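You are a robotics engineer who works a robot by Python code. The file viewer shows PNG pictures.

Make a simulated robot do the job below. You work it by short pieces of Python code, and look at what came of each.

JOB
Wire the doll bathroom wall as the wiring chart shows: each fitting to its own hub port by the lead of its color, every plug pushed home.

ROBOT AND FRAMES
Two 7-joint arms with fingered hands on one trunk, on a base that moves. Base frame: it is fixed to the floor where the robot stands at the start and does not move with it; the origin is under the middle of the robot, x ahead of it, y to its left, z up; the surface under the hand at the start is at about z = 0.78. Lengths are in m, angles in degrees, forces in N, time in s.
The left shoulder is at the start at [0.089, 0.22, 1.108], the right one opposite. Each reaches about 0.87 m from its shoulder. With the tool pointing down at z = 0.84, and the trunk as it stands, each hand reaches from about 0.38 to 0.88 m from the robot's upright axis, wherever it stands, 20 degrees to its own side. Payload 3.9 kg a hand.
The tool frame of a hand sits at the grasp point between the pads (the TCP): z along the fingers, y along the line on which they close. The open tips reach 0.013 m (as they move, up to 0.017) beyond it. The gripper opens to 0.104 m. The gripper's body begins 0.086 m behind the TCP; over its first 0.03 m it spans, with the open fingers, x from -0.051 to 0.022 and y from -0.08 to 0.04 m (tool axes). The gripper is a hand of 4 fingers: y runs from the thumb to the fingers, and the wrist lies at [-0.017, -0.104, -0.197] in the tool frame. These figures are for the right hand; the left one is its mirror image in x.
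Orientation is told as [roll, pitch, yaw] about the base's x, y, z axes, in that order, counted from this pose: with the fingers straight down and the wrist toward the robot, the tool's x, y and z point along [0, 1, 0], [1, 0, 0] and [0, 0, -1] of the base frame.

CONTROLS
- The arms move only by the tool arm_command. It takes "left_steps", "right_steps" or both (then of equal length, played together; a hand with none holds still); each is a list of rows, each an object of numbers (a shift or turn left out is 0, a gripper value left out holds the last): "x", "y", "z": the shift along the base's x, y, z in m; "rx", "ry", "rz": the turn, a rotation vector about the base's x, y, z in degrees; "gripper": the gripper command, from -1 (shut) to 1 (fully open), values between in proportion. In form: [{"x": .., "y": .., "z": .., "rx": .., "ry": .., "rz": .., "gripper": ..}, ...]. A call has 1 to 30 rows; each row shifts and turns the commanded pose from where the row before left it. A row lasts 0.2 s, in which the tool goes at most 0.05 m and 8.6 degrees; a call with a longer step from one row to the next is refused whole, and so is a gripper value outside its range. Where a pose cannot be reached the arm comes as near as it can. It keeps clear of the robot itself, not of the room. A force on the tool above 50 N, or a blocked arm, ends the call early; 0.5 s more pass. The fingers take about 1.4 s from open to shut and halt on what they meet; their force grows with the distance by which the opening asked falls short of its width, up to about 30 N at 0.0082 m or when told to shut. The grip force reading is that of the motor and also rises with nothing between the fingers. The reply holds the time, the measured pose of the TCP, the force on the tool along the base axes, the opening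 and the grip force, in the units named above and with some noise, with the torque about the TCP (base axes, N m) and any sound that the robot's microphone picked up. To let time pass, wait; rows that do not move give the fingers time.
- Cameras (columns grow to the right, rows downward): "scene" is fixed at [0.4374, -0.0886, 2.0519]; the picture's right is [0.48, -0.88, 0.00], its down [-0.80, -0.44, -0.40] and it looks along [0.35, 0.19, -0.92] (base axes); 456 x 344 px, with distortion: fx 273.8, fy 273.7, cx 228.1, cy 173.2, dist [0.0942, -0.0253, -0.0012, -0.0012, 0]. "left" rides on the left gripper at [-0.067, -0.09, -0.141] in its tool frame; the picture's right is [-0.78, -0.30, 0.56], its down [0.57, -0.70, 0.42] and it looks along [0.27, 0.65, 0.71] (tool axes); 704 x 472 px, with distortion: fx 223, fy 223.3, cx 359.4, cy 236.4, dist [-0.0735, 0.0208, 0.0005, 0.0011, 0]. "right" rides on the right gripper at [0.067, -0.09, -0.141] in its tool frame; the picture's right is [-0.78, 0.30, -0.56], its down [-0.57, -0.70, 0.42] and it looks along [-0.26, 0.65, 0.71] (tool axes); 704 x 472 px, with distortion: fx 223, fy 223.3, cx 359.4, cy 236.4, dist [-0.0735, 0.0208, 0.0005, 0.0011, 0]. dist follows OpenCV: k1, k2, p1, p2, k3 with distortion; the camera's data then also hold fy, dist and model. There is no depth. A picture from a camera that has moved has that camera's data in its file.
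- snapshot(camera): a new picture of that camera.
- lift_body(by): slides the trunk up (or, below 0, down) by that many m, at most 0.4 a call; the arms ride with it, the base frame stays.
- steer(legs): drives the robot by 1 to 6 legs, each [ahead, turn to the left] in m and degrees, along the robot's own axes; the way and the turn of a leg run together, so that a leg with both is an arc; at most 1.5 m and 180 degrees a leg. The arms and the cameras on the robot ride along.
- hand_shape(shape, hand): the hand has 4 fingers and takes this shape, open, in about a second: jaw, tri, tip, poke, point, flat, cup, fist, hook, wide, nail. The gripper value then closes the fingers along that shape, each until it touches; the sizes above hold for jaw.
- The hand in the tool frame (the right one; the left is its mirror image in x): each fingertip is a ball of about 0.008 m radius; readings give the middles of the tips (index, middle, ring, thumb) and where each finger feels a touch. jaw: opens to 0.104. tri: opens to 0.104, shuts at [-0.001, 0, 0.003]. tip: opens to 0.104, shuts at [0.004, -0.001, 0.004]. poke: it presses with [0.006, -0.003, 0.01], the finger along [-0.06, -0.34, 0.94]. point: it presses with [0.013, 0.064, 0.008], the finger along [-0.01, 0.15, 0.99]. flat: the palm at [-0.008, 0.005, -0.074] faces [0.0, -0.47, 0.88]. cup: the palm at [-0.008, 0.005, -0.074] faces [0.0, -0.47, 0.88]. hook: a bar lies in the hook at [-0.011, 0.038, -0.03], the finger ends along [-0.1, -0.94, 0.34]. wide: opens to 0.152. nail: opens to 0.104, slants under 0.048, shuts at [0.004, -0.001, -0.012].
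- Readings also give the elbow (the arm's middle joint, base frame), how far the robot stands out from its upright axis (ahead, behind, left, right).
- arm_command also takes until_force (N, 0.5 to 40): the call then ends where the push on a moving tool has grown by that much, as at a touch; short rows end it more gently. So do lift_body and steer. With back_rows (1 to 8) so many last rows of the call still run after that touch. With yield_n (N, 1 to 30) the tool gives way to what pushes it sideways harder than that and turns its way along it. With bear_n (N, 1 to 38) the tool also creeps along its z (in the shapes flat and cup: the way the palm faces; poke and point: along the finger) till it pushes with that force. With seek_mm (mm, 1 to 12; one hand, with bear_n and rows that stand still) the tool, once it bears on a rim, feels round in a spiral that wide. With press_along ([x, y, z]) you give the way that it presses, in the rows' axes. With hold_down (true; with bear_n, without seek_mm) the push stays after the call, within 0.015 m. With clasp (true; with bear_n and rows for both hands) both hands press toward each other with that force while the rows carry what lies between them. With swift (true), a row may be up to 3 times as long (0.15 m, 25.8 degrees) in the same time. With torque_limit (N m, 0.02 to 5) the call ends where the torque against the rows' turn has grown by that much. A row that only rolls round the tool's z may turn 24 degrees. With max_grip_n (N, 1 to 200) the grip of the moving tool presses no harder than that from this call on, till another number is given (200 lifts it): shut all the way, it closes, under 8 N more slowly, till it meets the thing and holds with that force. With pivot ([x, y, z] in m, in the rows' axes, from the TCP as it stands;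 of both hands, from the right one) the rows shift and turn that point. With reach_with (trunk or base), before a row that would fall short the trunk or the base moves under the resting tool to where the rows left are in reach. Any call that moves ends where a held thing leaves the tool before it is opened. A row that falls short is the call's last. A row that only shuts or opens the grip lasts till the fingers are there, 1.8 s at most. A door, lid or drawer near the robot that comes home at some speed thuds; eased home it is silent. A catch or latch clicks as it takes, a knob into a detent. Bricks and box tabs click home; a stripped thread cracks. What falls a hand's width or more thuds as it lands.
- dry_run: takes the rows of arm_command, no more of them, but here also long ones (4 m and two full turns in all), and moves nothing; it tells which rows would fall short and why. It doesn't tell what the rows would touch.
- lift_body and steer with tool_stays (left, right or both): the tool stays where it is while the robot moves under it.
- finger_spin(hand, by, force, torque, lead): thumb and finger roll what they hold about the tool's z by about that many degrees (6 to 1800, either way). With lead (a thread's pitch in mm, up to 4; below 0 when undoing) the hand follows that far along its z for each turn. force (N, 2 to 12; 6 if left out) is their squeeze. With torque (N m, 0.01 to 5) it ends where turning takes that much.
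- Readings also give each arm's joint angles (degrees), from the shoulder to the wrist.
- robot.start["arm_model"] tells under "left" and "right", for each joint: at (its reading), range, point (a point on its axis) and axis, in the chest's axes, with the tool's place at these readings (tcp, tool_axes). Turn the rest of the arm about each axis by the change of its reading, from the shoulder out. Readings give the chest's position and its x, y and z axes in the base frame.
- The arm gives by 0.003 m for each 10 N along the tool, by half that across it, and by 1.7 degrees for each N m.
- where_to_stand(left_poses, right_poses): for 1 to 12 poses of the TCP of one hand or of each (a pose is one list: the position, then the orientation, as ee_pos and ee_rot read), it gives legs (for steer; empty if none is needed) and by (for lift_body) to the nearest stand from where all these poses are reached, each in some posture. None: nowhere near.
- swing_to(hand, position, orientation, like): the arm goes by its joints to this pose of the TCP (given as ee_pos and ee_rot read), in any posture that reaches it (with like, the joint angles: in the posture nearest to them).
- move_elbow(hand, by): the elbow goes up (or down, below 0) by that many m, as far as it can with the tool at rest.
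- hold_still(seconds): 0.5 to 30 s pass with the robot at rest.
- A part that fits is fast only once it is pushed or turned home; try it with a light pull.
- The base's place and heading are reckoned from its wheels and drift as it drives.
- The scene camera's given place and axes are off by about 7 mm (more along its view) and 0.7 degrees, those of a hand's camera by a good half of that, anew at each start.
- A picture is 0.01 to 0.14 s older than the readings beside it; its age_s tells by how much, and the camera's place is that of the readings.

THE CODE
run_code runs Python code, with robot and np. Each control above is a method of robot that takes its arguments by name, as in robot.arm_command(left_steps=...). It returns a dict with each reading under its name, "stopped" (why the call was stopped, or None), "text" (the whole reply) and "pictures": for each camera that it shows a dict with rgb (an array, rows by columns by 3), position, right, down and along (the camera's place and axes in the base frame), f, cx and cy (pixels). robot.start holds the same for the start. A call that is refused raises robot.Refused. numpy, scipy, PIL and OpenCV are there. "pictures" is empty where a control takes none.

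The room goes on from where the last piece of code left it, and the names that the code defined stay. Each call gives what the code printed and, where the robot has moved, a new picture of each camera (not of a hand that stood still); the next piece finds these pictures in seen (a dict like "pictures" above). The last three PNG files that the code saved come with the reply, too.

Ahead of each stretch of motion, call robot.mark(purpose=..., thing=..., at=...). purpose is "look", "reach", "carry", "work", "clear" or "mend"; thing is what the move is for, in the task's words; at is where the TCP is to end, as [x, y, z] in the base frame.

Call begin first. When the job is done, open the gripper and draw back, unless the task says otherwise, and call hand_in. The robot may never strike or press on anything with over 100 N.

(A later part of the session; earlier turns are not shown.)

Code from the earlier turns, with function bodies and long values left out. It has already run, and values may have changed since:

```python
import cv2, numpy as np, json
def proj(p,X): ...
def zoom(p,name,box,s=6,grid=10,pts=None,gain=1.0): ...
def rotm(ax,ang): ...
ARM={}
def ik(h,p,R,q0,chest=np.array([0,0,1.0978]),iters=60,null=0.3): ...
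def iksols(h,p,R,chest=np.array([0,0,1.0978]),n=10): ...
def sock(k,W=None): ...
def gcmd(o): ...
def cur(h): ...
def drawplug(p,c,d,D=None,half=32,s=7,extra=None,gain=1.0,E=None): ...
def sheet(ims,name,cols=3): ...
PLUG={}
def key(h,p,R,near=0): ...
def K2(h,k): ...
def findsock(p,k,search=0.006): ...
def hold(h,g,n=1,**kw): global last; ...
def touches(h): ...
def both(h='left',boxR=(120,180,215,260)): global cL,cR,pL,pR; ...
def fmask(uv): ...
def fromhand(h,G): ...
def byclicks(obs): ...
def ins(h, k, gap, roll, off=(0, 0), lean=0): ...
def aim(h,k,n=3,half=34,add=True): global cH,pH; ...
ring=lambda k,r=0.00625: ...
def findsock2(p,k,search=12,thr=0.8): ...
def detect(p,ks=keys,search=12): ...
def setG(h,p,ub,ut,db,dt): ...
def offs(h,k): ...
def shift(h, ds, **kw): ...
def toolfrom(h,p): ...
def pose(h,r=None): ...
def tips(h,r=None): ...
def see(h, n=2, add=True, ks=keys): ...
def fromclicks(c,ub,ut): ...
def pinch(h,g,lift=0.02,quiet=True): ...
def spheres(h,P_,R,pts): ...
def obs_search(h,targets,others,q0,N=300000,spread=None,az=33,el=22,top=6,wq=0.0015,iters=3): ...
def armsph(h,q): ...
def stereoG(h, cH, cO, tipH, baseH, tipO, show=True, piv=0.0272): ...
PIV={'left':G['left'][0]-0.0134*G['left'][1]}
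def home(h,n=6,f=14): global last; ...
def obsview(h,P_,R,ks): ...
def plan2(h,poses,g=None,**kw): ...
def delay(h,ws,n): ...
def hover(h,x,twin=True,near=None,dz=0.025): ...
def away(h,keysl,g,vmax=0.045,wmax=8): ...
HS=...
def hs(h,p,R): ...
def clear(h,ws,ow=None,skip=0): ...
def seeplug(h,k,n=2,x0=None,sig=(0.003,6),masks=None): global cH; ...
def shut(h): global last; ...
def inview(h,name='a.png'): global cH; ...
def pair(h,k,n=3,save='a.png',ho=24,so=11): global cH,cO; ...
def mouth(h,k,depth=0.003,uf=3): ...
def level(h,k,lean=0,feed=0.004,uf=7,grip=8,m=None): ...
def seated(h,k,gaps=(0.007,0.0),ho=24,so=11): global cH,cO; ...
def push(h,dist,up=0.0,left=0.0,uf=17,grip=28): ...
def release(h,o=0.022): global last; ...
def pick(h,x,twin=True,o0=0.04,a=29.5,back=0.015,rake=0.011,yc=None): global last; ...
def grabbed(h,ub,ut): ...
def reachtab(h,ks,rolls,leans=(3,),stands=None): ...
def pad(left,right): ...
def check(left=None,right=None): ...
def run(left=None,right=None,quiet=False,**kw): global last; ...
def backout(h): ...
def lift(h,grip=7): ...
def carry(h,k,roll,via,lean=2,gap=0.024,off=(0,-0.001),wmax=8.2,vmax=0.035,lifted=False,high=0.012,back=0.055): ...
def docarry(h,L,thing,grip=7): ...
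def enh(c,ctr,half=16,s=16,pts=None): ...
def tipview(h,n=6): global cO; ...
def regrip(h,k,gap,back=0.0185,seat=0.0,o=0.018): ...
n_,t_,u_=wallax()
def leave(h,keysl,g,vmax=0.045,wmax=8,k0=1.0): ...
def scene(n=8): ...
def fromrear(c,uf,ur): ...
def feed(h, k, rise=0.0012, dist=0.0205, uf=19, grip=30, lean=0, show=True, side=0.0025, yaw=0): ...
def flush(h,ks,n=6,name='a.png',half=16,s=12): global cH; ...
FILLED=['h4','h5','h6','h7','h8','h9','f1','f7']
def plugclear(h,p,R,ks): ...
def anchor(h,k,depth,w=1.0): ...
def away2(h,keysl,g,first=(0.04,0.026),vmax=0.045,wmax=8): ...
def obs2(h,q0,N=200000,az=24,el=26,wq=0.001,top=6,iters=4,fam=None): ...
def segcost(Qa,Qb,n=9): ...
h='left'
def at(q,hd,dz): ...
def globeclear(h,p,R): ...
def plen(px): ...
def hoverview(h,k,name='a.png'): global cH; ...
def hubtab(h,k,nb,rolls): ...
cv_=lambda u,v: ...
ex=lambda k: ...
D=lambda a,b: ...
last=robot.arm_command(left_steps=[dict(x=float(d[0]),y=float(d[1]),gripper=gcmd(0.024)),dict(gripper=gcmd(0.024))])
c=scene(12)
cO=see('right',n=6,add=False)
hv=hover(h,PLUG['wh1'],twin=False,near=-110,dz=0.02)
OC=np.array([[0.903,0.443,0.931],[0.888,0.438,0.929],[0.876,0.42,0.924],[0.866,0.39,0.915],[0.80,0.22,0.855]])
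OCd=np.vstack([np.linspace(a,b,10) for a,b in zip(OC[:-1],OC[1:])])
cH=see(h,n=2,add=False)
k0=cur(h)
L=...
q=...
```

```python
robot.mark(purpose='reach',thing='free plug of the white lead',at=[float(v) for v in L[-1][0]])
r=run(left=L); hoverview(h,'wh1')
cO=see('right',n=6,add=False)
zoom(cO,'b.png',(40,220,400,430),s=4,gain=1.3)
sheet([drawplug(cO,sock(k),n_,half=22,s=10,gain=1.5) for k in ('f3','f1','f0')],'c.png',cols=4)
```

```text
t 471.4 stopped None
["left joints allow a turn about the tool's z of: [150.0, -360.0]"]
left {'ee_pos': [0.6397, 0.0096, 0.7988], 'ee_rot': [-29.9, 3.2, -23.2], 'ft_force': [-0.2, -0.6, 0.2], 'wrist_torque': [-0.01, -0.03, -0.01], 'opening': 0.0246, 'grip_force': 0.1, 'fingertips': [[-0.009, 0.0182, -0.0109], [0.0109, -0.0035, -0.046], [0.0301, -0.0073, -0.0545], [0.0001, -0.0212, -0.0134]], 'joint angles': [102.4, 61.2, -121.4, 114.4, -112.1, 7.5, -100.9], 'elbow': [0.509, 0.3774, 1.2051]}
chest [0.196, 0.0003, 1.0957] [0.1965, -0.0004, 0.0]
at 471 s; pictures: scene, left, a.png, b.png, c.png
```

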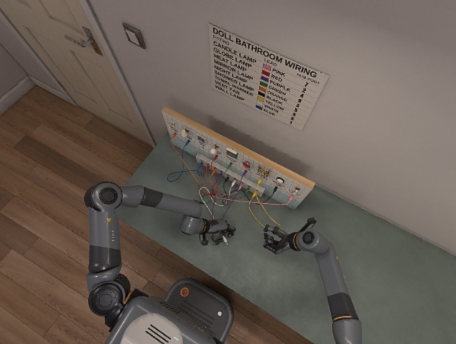

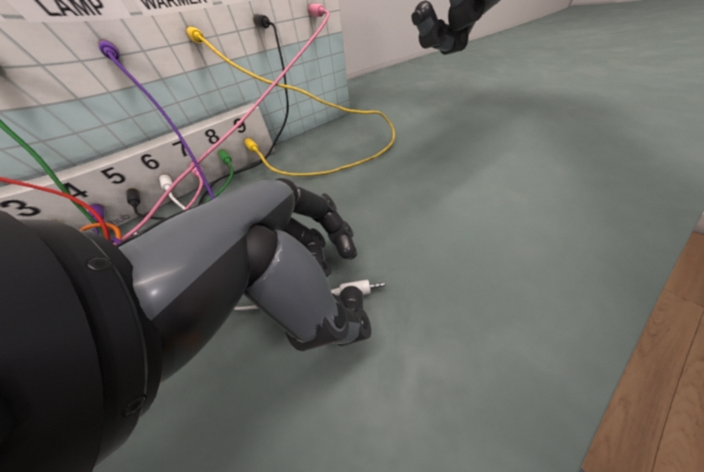

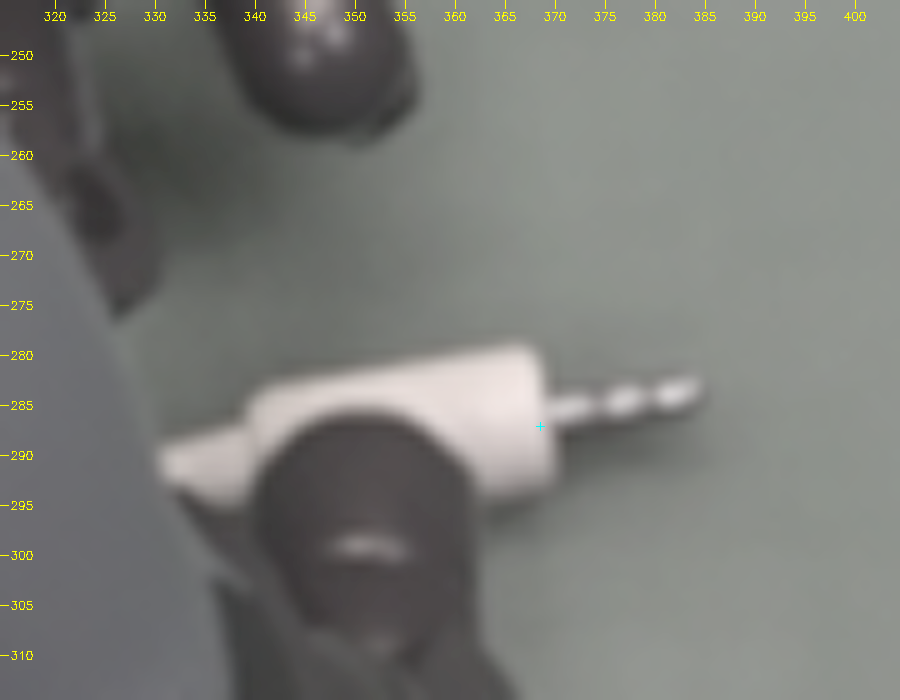

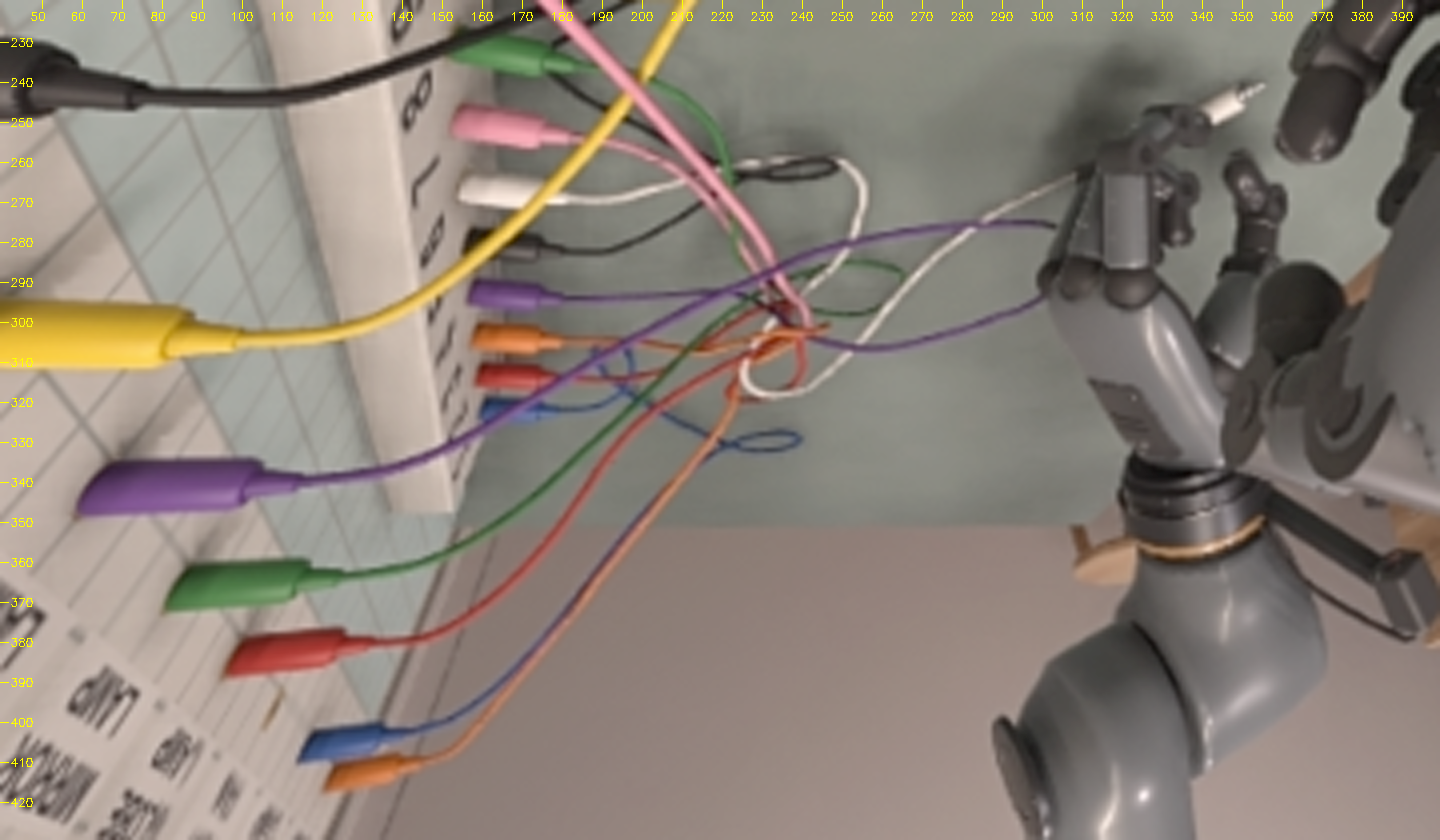

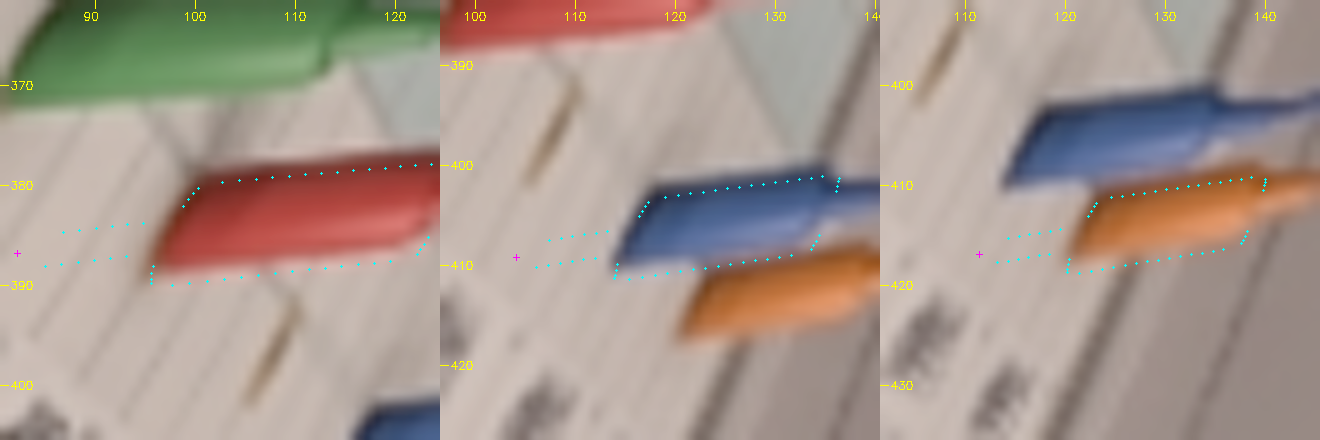

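```python
x=fromclicks(cH,(369.2,286.2),(385.0,284.0));print(x.round(4))
if pick(h,x,twin=False,back=0.0175): shut(h)
inview(h)
```

```text
[ 6.296000e-01  1.700000e-03  7.862000e-01 -1.243405e+02  0.000000e+00]
None 0.0246
tips [[0.6579, 0.0033, 0.7892], [0.6252, 0.0272, 0.7891]]
touch 3 [0.6317 0.0251 0.7783]
tips [[0.6575, 0.0032, 0.7887], [0.6241, 0.0265, 0.7898]]
touch 3 [0.6254 0.0266 0.7805]
t 475.0 stopped None
["left joints allow a turn about the tool's z of: [150.0, -360.0]"]
left {'ee_pos': [0.6398, 0.0132, 0.7767], 'ee_rot': [-29.1, 3.2, -23.0], 'ft_force': [-0.5, -0.3, 2.1], 'wrist_torque': [0.04, -0.01, 0.01], 'opening': 0.006, 'grip_force': 4.8, 'fingertips': [[-0.008, 0.0064, -0.0122], [0.0115, -0.0022, -0.048], [0.0304, -0.0071, -0.0562], [-0.0012, -0.0151, -0.0139]], 'touch': [[-0.005, 0.0014, -0.0102], None, None, [0.0004, -0.0097, -0.0086]], 'joint angles': [96.0, 61.1, -117.1, 112.7, -116.9, 9.7, -100.2], 'elbow': [0.5128, 0.3849, 1.1835]}
chest [0.1959, -0.0002, 1.0957] [0.1965, -0.0004, 0.0]
tips [[0.646, 0.0094, 0.7909], [0.6288, 0.0241, 0.7903]]
touch 0 [0.6419 0.013  0.7879]
touch 3 [0.633  0.021  0.7845]
at 475 s; pictures: scene, left, a.png
```

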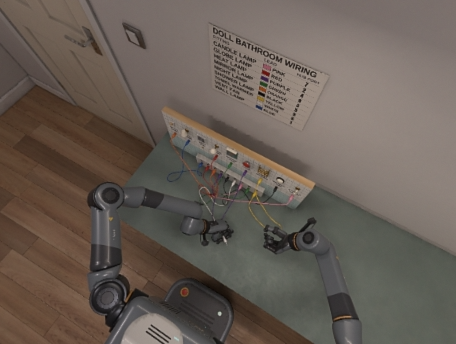

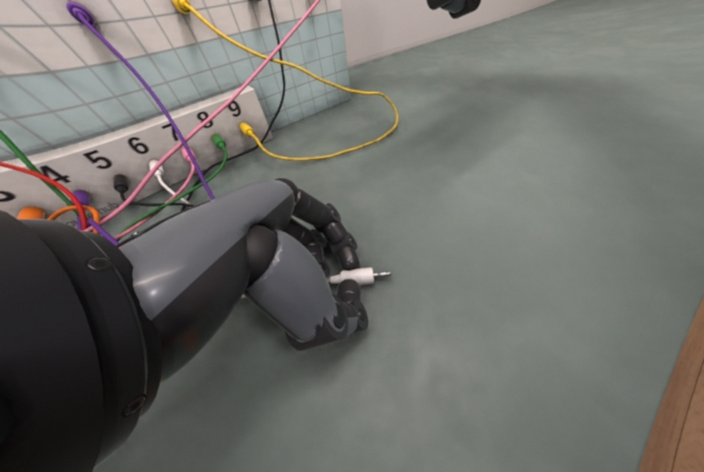

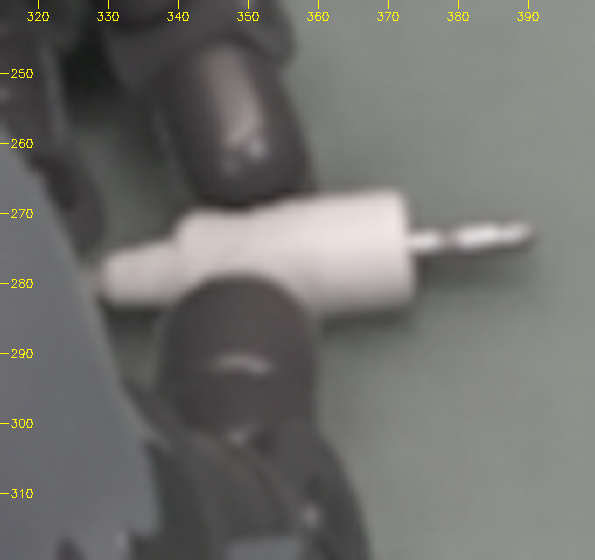

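```python
grabbed(h,(372.9,274.6),(391.0,273.0))
for ln in (4,7,10):
  for ro in (0,6,12):
    p,R=ins(h,'f2',-0.002,ro,lean=ln);p=p+[0,0,0.004];print(ln,ro,plugclear(h,p,R,['f1','f3']),globeclear(h,p,R),end=' ');clear(h,[(p,R)])
L=carry(h,'f2',8,[((0.625,0.12,0.875),-88,29,-3),((0.685,0.245,0.92),-45,30,-5),((0.785,0.29,0.928),-8,31,-7)],lean=4,off=(0,-0.003),high=0.004,back=0.045,vmax=0.04)
q=np.array([96.0,61.1,-117.1,112.7,-116.9,9.7,-100.2])
for p,R,g in L:
    C=hs(h,p,R);print(p.round(3), np.round(key(h,p,R,-50)[1:],0),plugclear(h,p,R,['f1','f3']),globeclear(h,p,R),round((np.linalg.norm(C[:,None]-OCd[None],axis=2)-HS[:,3:4]).min(),3))
```

```text
a_eff 29.9 skew 14.9 [-0.0174 -0.0071 -0.0013]
4 0 {'f1': 22, 'f3': 19} 1 left clearance wall/lamps/table/other [-0.     0.     0.144  0.249] at rows [0 0 0 0]
4 6 {'f1': 19, 'f3': 21} 5 left clearance wall/lamps/table/other [0.    0.001 0.142 0.268] at rows [0 0 0 0]
4 12 {'f1': 16, 'f3': 23} 11 left clearance wall/lamps/table/other [0.    0.003 0.14  0.288] at rows [0 0 0 0]
7 0 {'f1': 21, 'f3': 18} 6 left clearance wall/lamps/table/other [-0.     0.005  0.14   0.246] at rows [0 0 0 0]
7 6 {'f1': 19, 'f3': 20} 9 left clearance wall/lamps/table/other [0.    0.005 0.138 0.264] at rows [0 0 0 0]
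7 12 {'f1': 14, 'f3': 23} 15 left clearance wall/lamps/table/other [0.001 0.008 0.136 0.284] at rows [0 0 0 0]
10 0 {'f1': 21, 'f3': 16} 10 left clearance wall/lamps/table/other [0.    0.009 0.135 0.242] at rows [0 0 0 0]
10 6 {'f1': 18, 'f3': 20} 13 left clearance wall/lamps/table/other [0.001 0.01  0.134 0.261] at rows [0 0 0 0]
10 12 {'f1': 13, 'f3': 22} 18 left clearance wall/lamps/table/other [0.001 0.013 0.132 0.28 ] at rows [0 0 0 0]
20 every row is in reach
left clearance wall/lamps/table/other [0.026 0.021 0.061 0.165] at rows [19 19  3  3]
left clearance wall/lamps/table/other [0.    0.001 0.137 0.273] at rows [0 0 0 0]
lens at home [0.919 0.225 1.086]
[0.641 0.013 0.784] [-113.   29.   -3.] {'f1': 304, 'f3': 235} 246 0.167
[0.641 0.013 0.793] [-113.   29.   -3.] {'f1': 304, 'f3': 234} 244 0.167
[0.641 0.015 0.813] [-113.   29.   -3.] {'f1': 307, 'f3': 231} 242 0.169
[0.637 0.044 0.838] [-106.   29.   -3.] {'f1': 316, 'f3': 224} 245 0.164
[0.632 0.079 0.855] [-98.  29.  -3.] {'f1': 304, 'f3': 224} 241 0.159
[0.633 0.109 0.869] [-89.  29.  -3.] {'f1': 291, 'f3': 211} 235 0.148
[0.638 0.137 0.88 ] [-81.  29.  -3.] {'f1': 280, 'f3': 194} 220 0.133
[0.646 0.163 0.89 ] [-73.  29.  -4.] {'f1': 255, 'f3': 181} 205 0.122
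[0.657 0.186 0.899] [-65.  30.  -4.] {'f1': 230, 'f3': 172} 194 0.114
[0.669 0.208 0.907] [-57.  30.  -4.] {'f1': 207, 'f3': 167} 186 0.109
[0.684 0.228 0.913] [-49.  30.  -5.] {'f1': 187, 'f3': 163} 181 0.107
[0.7   0.245 0.918] [-41.  30.  -5.] {'f1': 169, 'f3': 157} 178 0.102
[0.719 0.259 0.922] [-33.  30.  -6.] {'f1': 152, 'f3': 152} 173 0.095
[0.74  0.27  0.924] [-25.  31.  -6.] {'f1': 135, 'f3': 144} 166 0.085
[0.762 0.279 0.926] [-17.  31.  -7.] {'f1': 116, 'f3': 132} 154 0.073
[0.785 0.286 0.926] [-9. 31. -7.] {'f1': 96, 'f3': 107} 129 0.06
[0.809 0.292 0.925] [-0. 31. -8.] {'f1': 77, 'f3': 80} 103 0.046
[0.837 0.294 0.921] [ 8. 32. -8.] {'f1': 56, 'f3': 51} 73 0.034
[0.876 0.294 0.917] [12. 32. -9.] {'f1': 28, 'f3': 25} 43 0.029
[0.896 0.294 0.916] [12. 32. -9.] {'f1': 21, 'f3': 22} 30 0.027
at 475 s; pictures: scene
```

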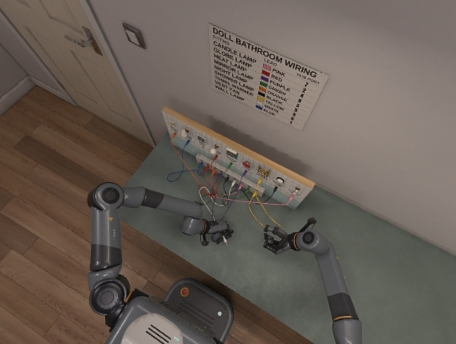

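```python
L=carry(h,'f2',12,[((0.625,0.12,0.875),-88,29,-3),((0.685,0.245,0.92),-45,30,-6),((0.785,0.29,0.928),-8,31,-10)],lean=4,off=(0,-0.003),high=0.004,back=0.045,vmax=0.04)
r=docarry(h,L,'white lead plug to the vent fan socket')
pair(h,'f2'); tipview(h,n=10)
```

```text
20 every row is in reach
left clearance wall/lamps/table/other [0.026 0.019 0.061 0.165] at rows [19 19  3  3]
left clearance wall/lamps/table/other [0.    0.003 0.136 0.286] at rows [0 0 0 0]
lens at home [0.919 0.236 1.09 ]
t 479.5 stopped None
["left joints allow a turn about the tool's z of: [220.0, -360.0]"]
left {'ee_pos': [0.8954, 0.2936, 0.9156], 'ee_rot': [-30.4, 12.7, 102.2], 'ft_force': [1.1, 0.6, 0.0], 'wrist_torque': [0.01, -0.01, -0.02], 'opening': 0.0027, 'grip_force': 2.5, 'fingertips': [[-0.0076, 0.0065, -0.011], [0.0102, -0.0022, -0.0568], [0.0298, -0.0045, -0.0643], [0.0002, -0.0153, -0.0127]], 'touch': [[-0.0054, 0.0015, -0.008], None, None, [-0.0016, -0.009, -0.0082]], 'joint angles': [102.5, 58.2, -109.7, 72.6, -100.0, 74.4, -27.9], 'elbow': [0.5164, 0.3663, 1.2119]}
chest [0.1927, -0.0004, 1.0971] [0.1965, -0.0004, 0.0]
left sockets {'f2': np.float64(0.0)} shift mm [ 0.1 -0.1 -0. ]
tip minus socket (in, left, up) mm [-10.8   0.9  -3.7] heading-wall -0.2 pitch 4.0
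predicted own base/tip [[372.9, 274.6], [391.3, 273.0]] other tip [[120.  393.7]]
at 480 s; pictures: scene, left, a.png, b.png
```

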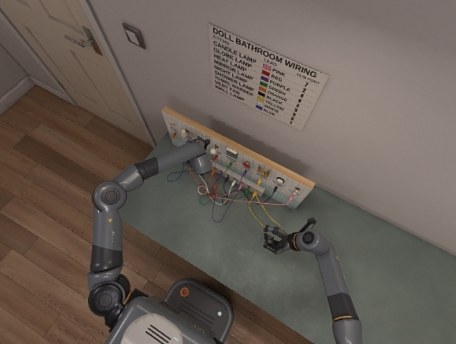

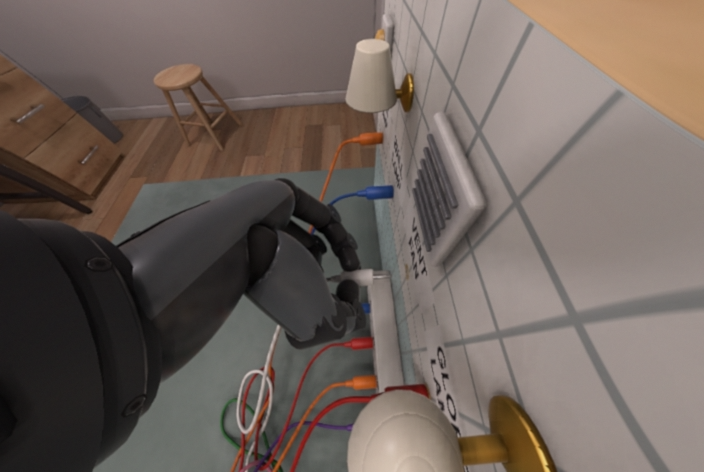

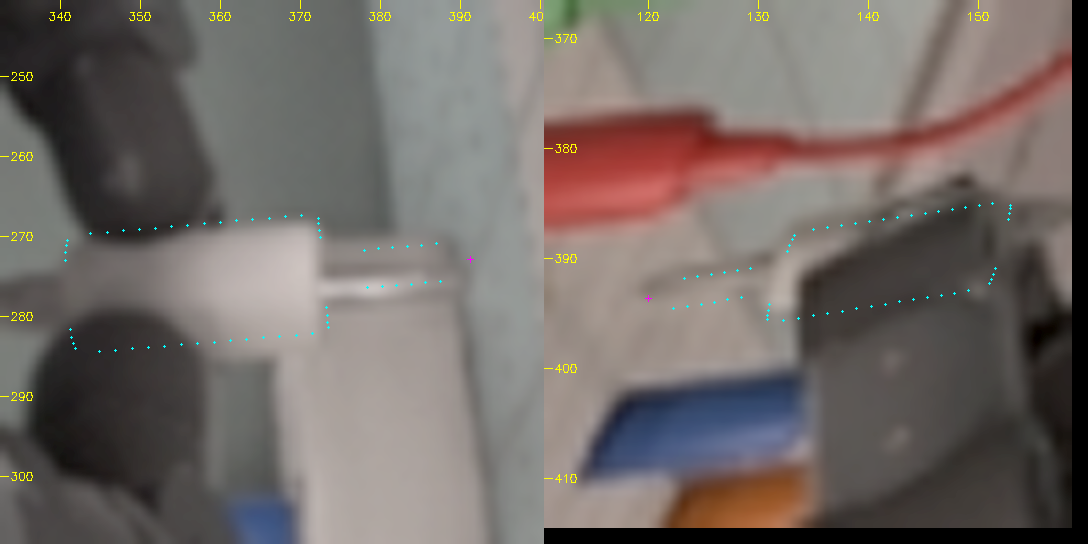

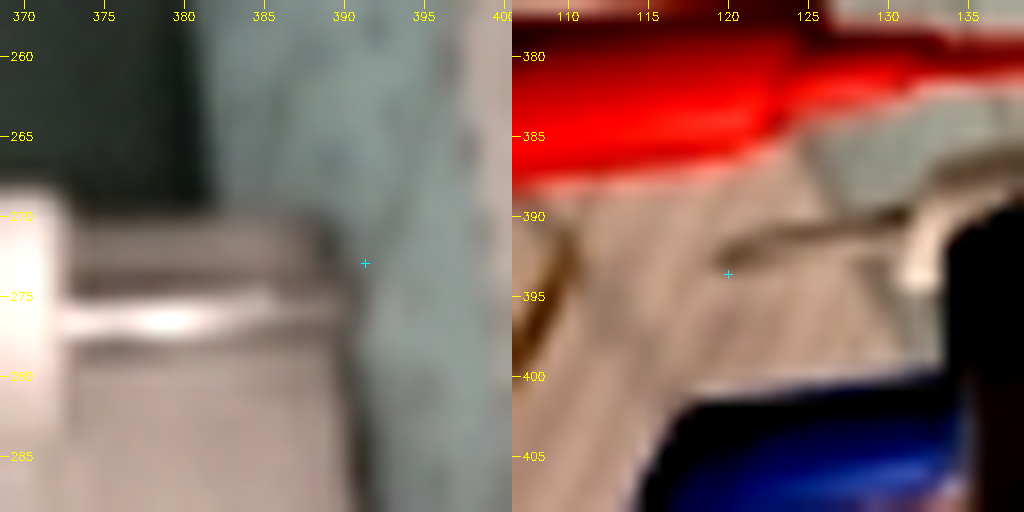

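```python
cO=see('right',n=20,add=False)
zoom(cO,'a.png',(101,385,137,406),s=32,grid=2,gain=1.0,pts=[proj(cO,sock('f2'))[0]])
print(proj(cO,sock('f2')))
cH=see(h,n=8,add=False);zoom(cH,'b.png',(366,258,416,288),s=22,grid=2,gain=1.2,pts=[proj(cH,sock('f2'))[0]])
```

```text
[[108.48533134 397.68446946]]
left sockets {'f2': np.float64(0.0)} shift mm [ 0.2 -0.  -0. ]
at 480 s; pictures: a.png, b.png
```

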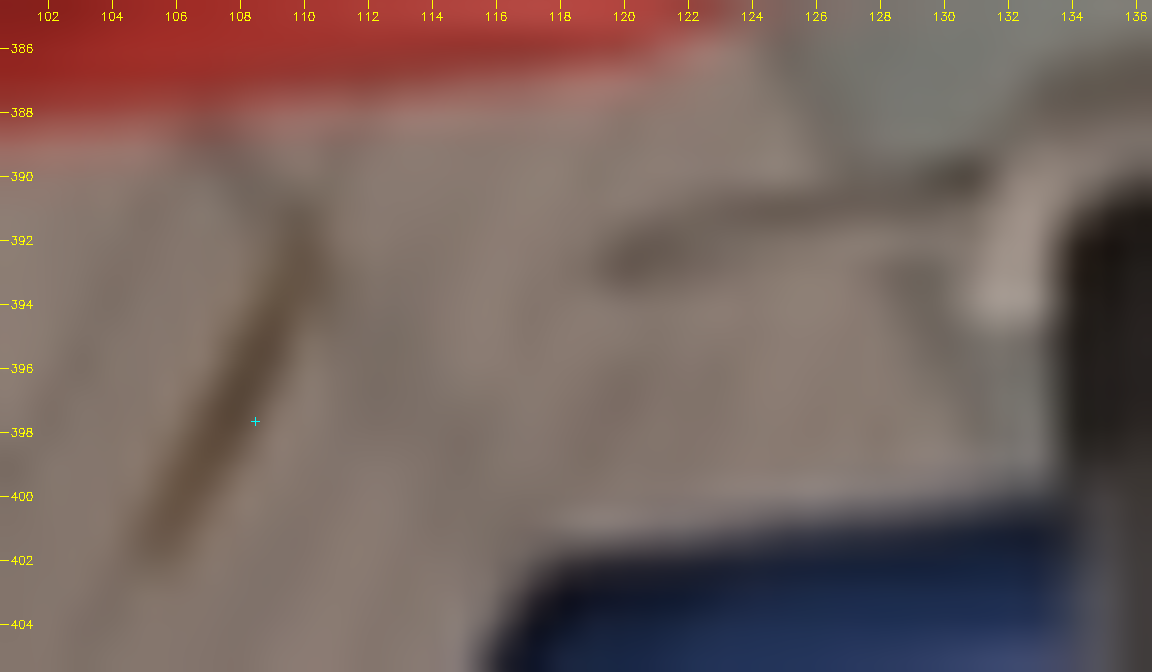

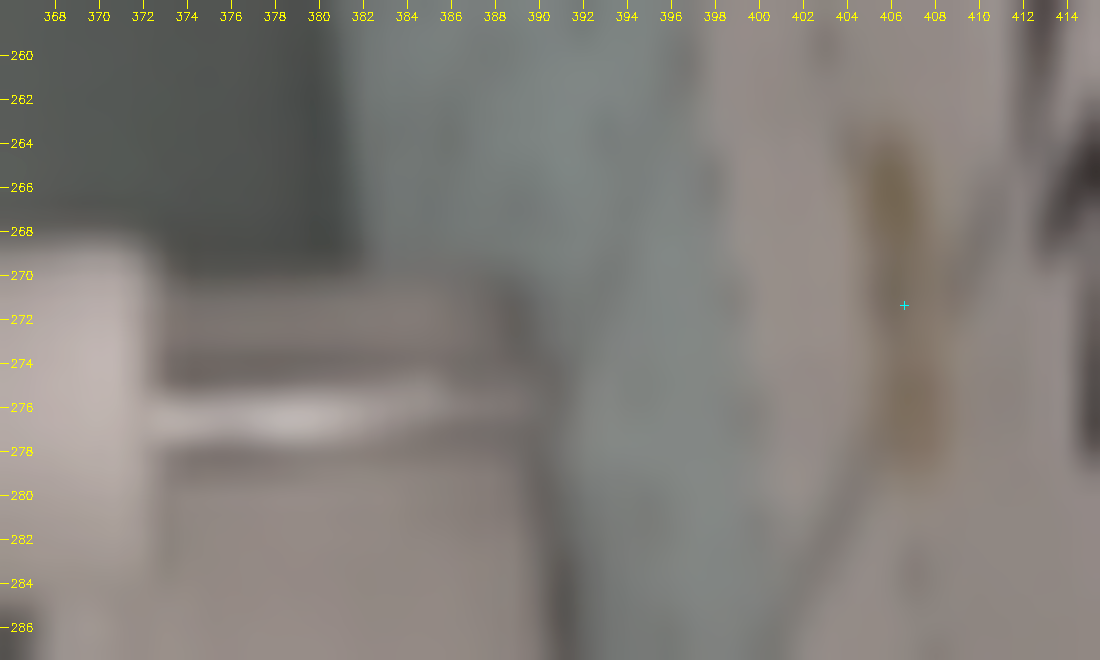

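```python
stereoG(h,cH,cO,(391.5,275.8),(372.7,276.4),(119.7,394.1),show=False)
robot.mark(purpose='work',thing='white lead plug into the vent fan socket',at=[float(v) for v in pose(h)[0]+0.03*n_])
r=mouth(h,'f2'); pair(h,'f2')
cO=see('right',n=12,add=False)
sheet([enh(c,proj(c,sock('f2')-0.002*n_)[0],pts=proj(c,sock('f2'))) for c in (cH,cO)],'b.png')
```

```text
resid [array([-0., -0.]), array([-0.,  0.])] pinch to tip 0.0316 a_eff 29.1 skew 19.0
tip minus socket (in, left, up) mm [-11.1  -1.7  -2.6] heading-wall -4.1 pitch 5.5
t 480.9 stopped None
["left joints allow a turn about the tool's z of: [220.0, -360.0]"]
left {'ee_pos': [0.9088, 0.2931, 0.9169], 'ee_rot': [-31.0, 12.6, 102.1], 'ft_force': [-1.9, 0.0, -0.5], 'wrist_torque': [0.01, -0.01, -0.02], 'opening': 0.0035, 'grip_force': 4.0, 'fingertips': [[-0.0076, 0.0065, -0.011], [0.0105, -0.0027, -0.0532], [0.0303, -0.0058, -0.0608], [0.0002, -0.0153, -0.0127]], 'touch': [[-0.0046, 0.0011, -0.0087], None, None, [-0.0013, -0.0085, -0.01]], 'joint angles': [101.8, 56.3, -109.1, 68.7, -99.8, 74.1, -29.5], 'elbow': [0.522, 0.358, 1.2053]}
chest [0.1927, -0.0004, 1.097] [0.1965, -0.0004, 0.0]
left sockets {'f2': np.float64(0.0)} shift mm [-0. -0.  0.]
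tip minus socket (in, left, up) mm [ 2.6 -1.   0.8] heading-wall -4.0 pitch 5.7
predicted own base/tip [[372.8, 276.4], [391.5, 275.8]] other tip [[105.5 398.6]]
at 481 s; pictures: scene, left, a.png, b.png
```

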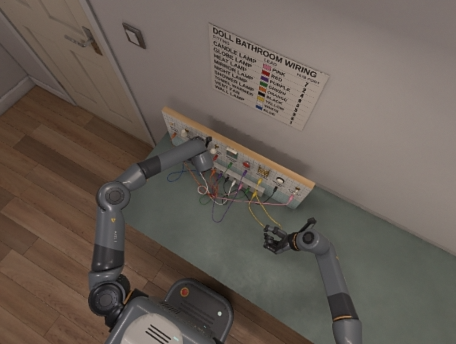

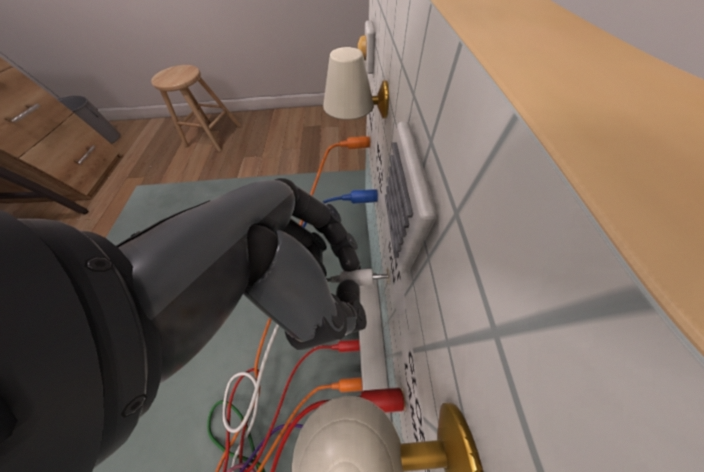

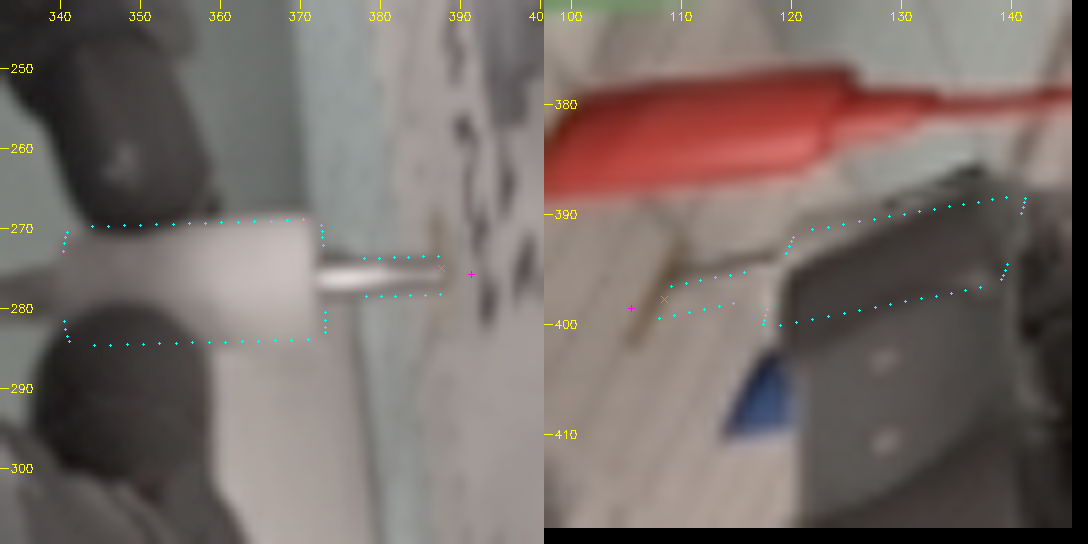

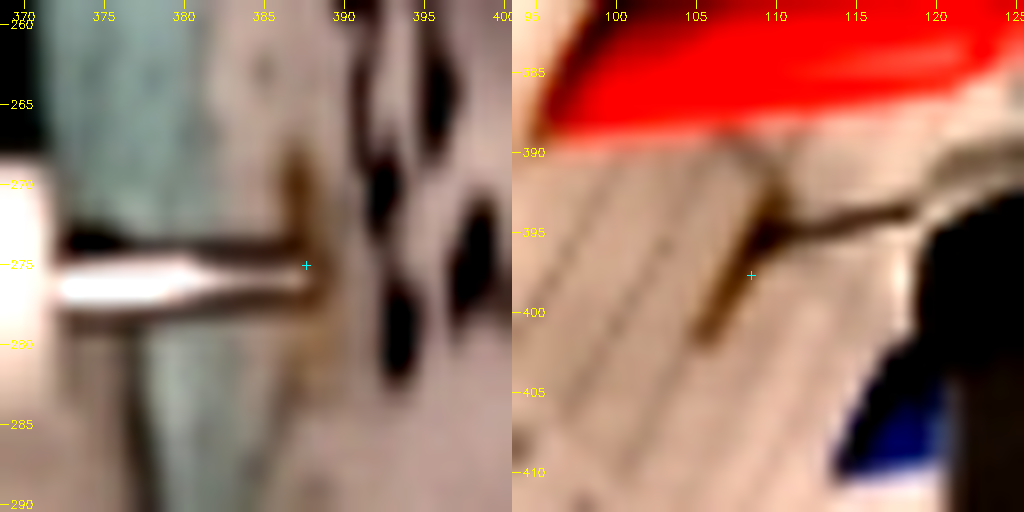

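```python
r=feed(h,'f2',lean=2.5,rise=0.0007,dist=0.0225,uf=21,show=False)
flush(h,('f2','f1','f0'),n=6)
```

```text
angle 7.0 off [-0.1 -2.   2.7]
left clearance wall/lamps/table/other [-0.002  0.004  0.136  0.281] at rows [0 0 0 0]
t 483.2 stopped None
["left joints allow a turn about the tool's z of: [90.0, -360.0]"]
left {'ee_pos': [0.9218, 0.2921, 0.9215], 'ee_rot': [-33.0, 13.1, 102.4], 'ft_force': [-21.2, 4.7, -1.9], 'wrist_torque': [-0.04, -0.15, 0.24], 'opening': 0.0013, 'grip_force': 30.2, 'fingertips': [[-0.0076, 0.0065, -0.0114], [0.0116, -0.002, -0.0559], [0.0295, -0.0042, -0.0643], [0.0053, -0.0096, -0.0154]], 'touch': [[-0.0053, 0.0032, -0.0073], None, None, [0.0044, -0.0052, -0.0122]], 'joint angles': [100.8, 53.5, -108.4, 64.4, -100.3, 73.1, -29.4], 'elbow': [0.5281, 0.349, 1.1996]}
chest [0.1915, 0.0006, 1.0968] [0.1964, -0.0004, 0.1]
tips [[0.9199, 0.3014, 0.9334], [0.9108, 0.2824, 0.9334]]
touch 0 [0.9212 0.2972 0.9295]
touch 3 [0.9124 0.2867 0.9303]
at 483 s; pictures: scene, left, a.png
```

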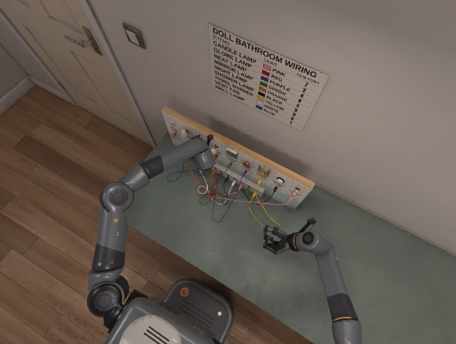

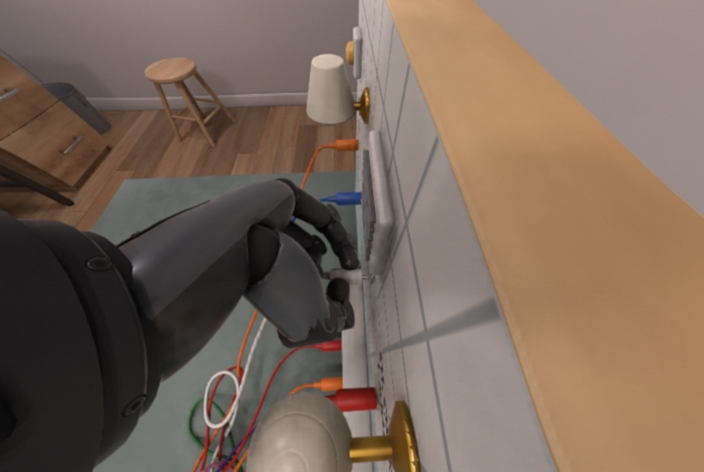

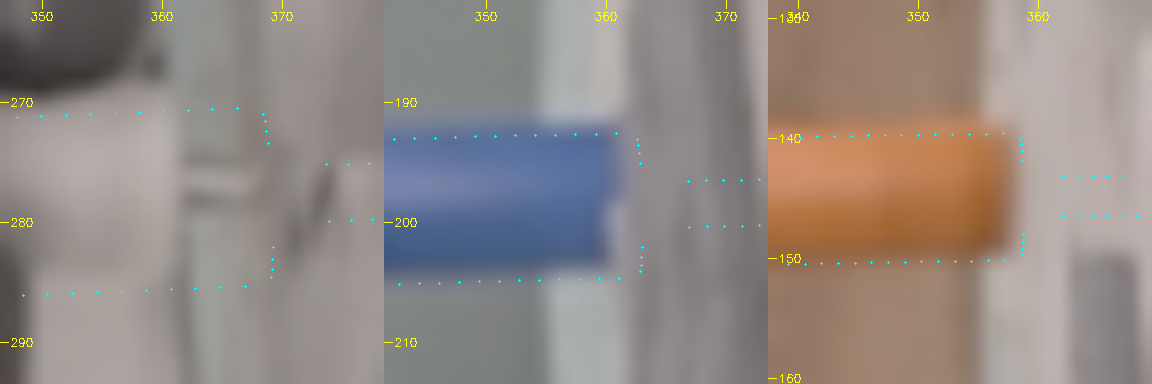

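```python
robot.mark(purpose='mend',thing='white lead plug, not yet home in the vent fan socket',at=[float(v) for v in pose(h)[0]-0.02*n_])
regrip(h,'f2',0.005,back=0.028,seat=-0.002)
print(last[h+'_opening'],last[h+'_grip_force'],last[h+'_ft_force'])
seated(h,'f2',(0.005,))
```

```text
None 0.0204 [-0.3, -0.5, 0.5] [None, [0.0143, 0.0031, -0.0218], None, None] []
pinch minus socket [-16.4  -1.    0.7]
t 486.8 stopped None
["left joints allow a turn about the tool's z of: [90.0, -360.0]"]
left {'ee_pos': [0.9063, 0.2918, 0.9159], 'ee_rot': [-33.2, 13.3, 101.8], 'ft_force': [-0.5, 3.5, 0.6], 'mean force': [-0.4, 0.6, 0.27], 'wrist_torque': [-0.04, -0.03, 0.12], 'opening': 0.0025, 'grip_force': 29.7, 'fingertips': [[-0.008, 0.0072, -0.0118], [0.011, -0.0029, -0.052], [0.0306, -0.0069, -0.0599], [0.0024, -0.0089, -0.0145]], 'touch': [[-0.0094, 0.0011, -0.0063], None, None, [-0.0023, -0.0052, -0.0113]], 'joint angles': [102.0, 57.4, -109.0, 71.5, -101.7, 73.1, -26.2], 'elbow': [0.5213, 0.3583, 1.2075]}
chest [0.1955, -0.0012, 1.0969] [0.1965, -0.0004, 0.0]
tips [[0.9044, 0.3019, 0.9281], [0.8978, 0.2837, 0.9285]]
touch 0 [0.9099 0.2961 0.9258]
touch 3 [0.9027 0.2884 0.9275]
0.0025 29.7 [-0.5, 3.5, 0.6]
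left sockets {'f2': np.float64(0.1)} shift mm [ 1.1 -0.5 -0. ]
pinch minus socket [-30.9   1.6  -3.4]
at 487 s; pictures: scene, left, a.png
```

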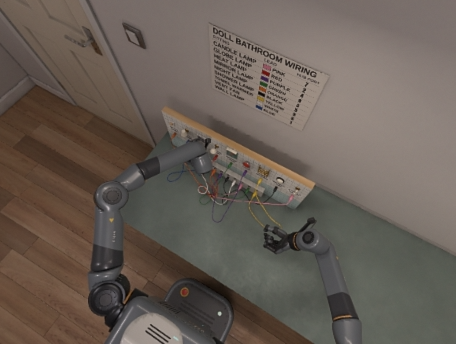

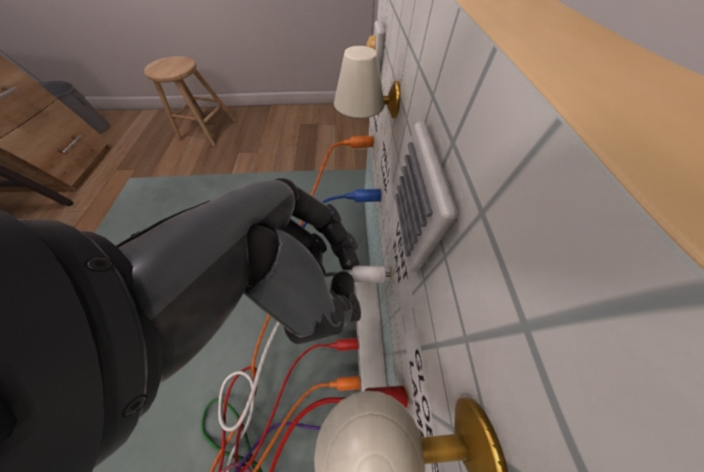

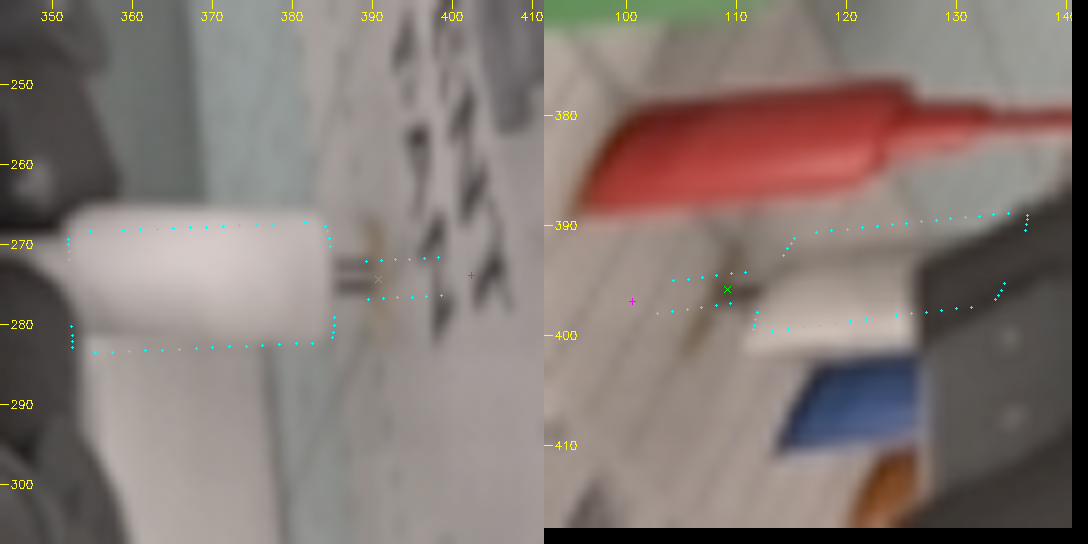

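```python
cH=see(h,n=6,add=False);p,R=pose(h);v=p+R@PIV[h]-sock('f2');print(np.round([v@n_*1e3,v@t_*1e3,v@u_*1e3],1),p.round(4),last[h+'_ee_pos'])
Q=rotm(np.array([0,0,1.]),np.radians(-7));R1=Q@R;p1=sock('f2')-0.0325*n_+0.0003*t_-0.0008*u_-R1@PIV[h]
print(((p1-p)*1e3).round(1));clear(h,[(p1+0.008*n_,R1)]);print(globeclear(h,p1+0.008*n_,R1),plugclear(h,p1+0.008*n_,R1,['f1','f3']))
r=run(left=[(p,R,gcmd(0.014)),(p1,R1,gcmd(0.014))],quiet=True)
print(last[h+'_opening'],last[h+'_ft_force']);touches(h)
seated(h,'f2',(0.005,))
```

```text
left sockets {'f2': np.float64(0.1)} shift mm [ 1.1 -0.3 -0. ]
[-30.9   1.4  -3.5] [0.907  0.2934 0.9167] [0.9063, 0.2918, 0.9159]
[-1.6 -1.5  2.7]
left clearance wall/lamps/table/other [0.014 0.015 0.135 0.29 ] at rows [0 0 0 0]
28 {'f1': 12, 'f3': 22}
0.0146 [-0.2, -0.3, 0.0]
tips [[0.9039, 0.3053, 0.931], [0.8984, 0.2759, 0.9365]]
left sockets {'f2': np.float64(0.1)} shift mm [ 0.7 -1.   0. ]
pinch minus socket [-32.9  -1.1  -0.3]
at 489 s; pictures: scene, left, a.png
```

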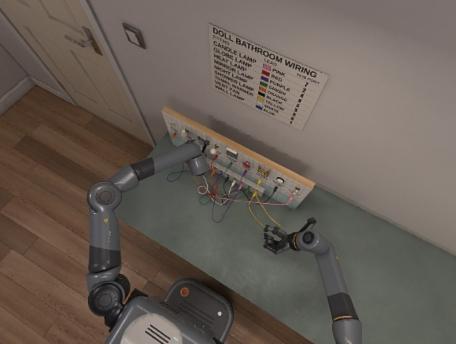

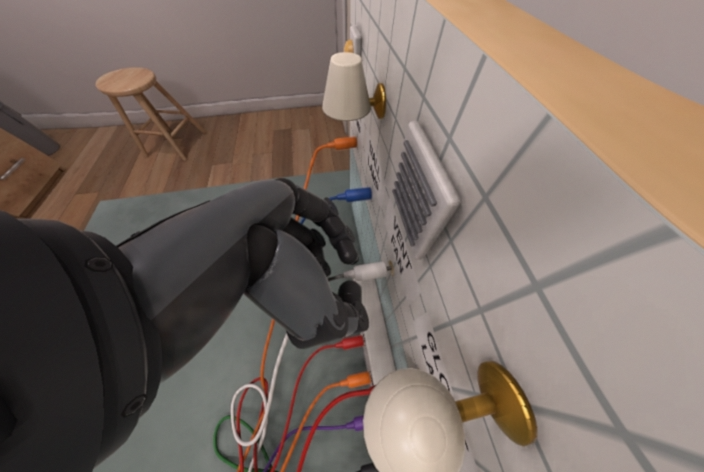

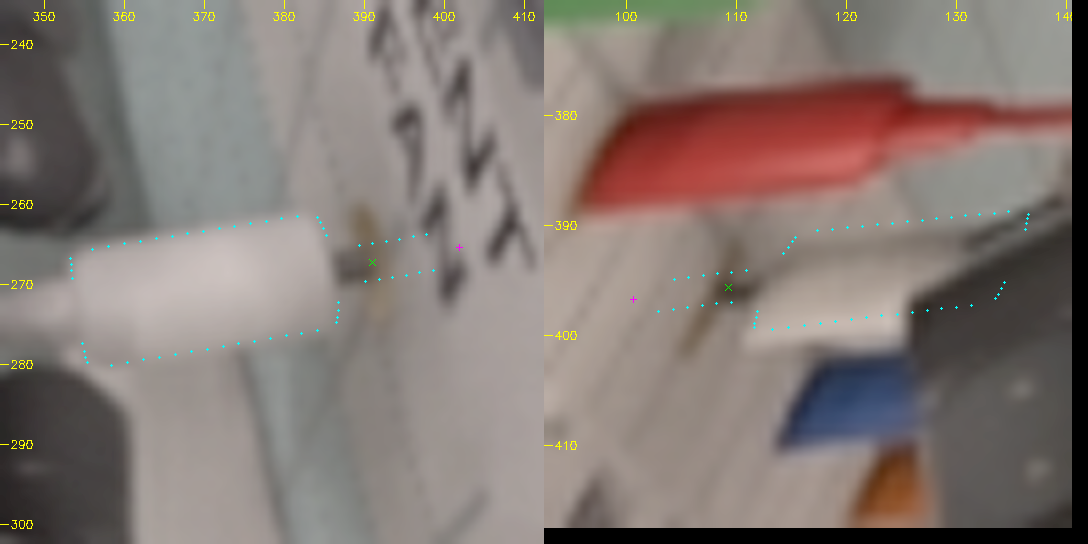

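```python
robot.mark(purpose='work',thing='white lead plug into the vent fan socket',at=[float(v) for v in pose(h)[0]+0.007*n_])
hold(h,-1,1,max_grip_n=26);touches(h)
r=push(h,0.0155,left=-0.0005,up=0.0,uf=19,grip=28)
flush(h,('f2','f1','f0'),n=6,half=20,s=10)
```

```text
t 489.9 stopped None
["left joints allow a turn about the tool's z of: [220.0, -360.0]"]
left {'ee_pos': [0.9052, 0.2911, 0.92], 'ee_rot': [-33.5, 13.0, 94.8], 'ft_force': [0.9, 2.7, -0.4], 'mean force': [0.15, 1.07, -0.08], 'wrist_torque': [-0.04, 0.05, 0.08], 'opening': 0.0022, 'grip_force': 25.1, 'fingertips': [[-0.0074, 0.0074, -0.0118], [0.0117, -0.0044, -0.051], [0.0296, -0.0075, -0.0593], [0.0011, -0.0121, -0.0114]], 'touch': [[-0.007, 0.0021, -0.0062], None, None, [-0.0023, -0.0082, -0.0052]], 'joint angles': [102.5, 60.9, -108.9, 75.5, -103.2, 69.1, -30.8], 'elbow': [0.5099, 0.376, 1.21]}
chest [0.1957, -0.0012, 1.0969] [0.1966, -0.0004, 0.0]
tips [[0.904, 0.3014, 0.9319], [0.8988, 0.2807, 0.9314]]
touch 0 [0.9073 0.2954 0.9283]
touch 3 [0.9048 0.2843 0.9273]
t 491.7 stopped stopped in row 6 (left hand): the force on the tool changed by as much as was asked; the commanded pose now lies on the row's line, as far along as the tool got
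["left joints allow a turn about the tool's z of: [220.0, -360.0]", "stopped in row 6 (left hand): the force on the tool changed by as much as was asked; the commanded pose now lies on the row's line, as far along as the tool got"]
left {'ee_pos': [0.9086, 0.2937, 0.9189], 'ee_rot': [-33.1, 13.0, 96.2], 'ft_force': [-6.6, 1.9, 2.0], 'wrist_torque': [-0.03, -0.01, 0.22], 'opening': 0.001, 'grip_force': 27.4, 'fingertips': [[-0.0088, 0.0069, -0.0108], [0.0105, -0.0031, -0.0578], [0.0303, -0.0037, -0.0638], [0.0044, -0.0082, -0.0159]], 'touch': [[-0.0066, 0.0027, -0.0071], None, None, [0.0022, -0.0032, -0.0127]], 'joint angles': [101.7, 59.5, -108.6, 73.1, -102.7, 69.7, -31.1], 'elbow': [0.5128, 0.3698, 1.2073]}
chest [0.1939, 0.0004, 1.0982] [0.1965, -0.0004, 0.0]
tips [[0.909, 0.3036, 0.9308], [0.8969, 0.2869, 0.9314]]
touch 0 [0.9097 0.2986 0.9276]
touch 3 [0.9    0.2918 0.9288]
left sockets {'f2': np.float64(0.1)} shift mm [ 0.4  0.5 -0.1]
at 492 s; pictures: scene, left, a.png
```

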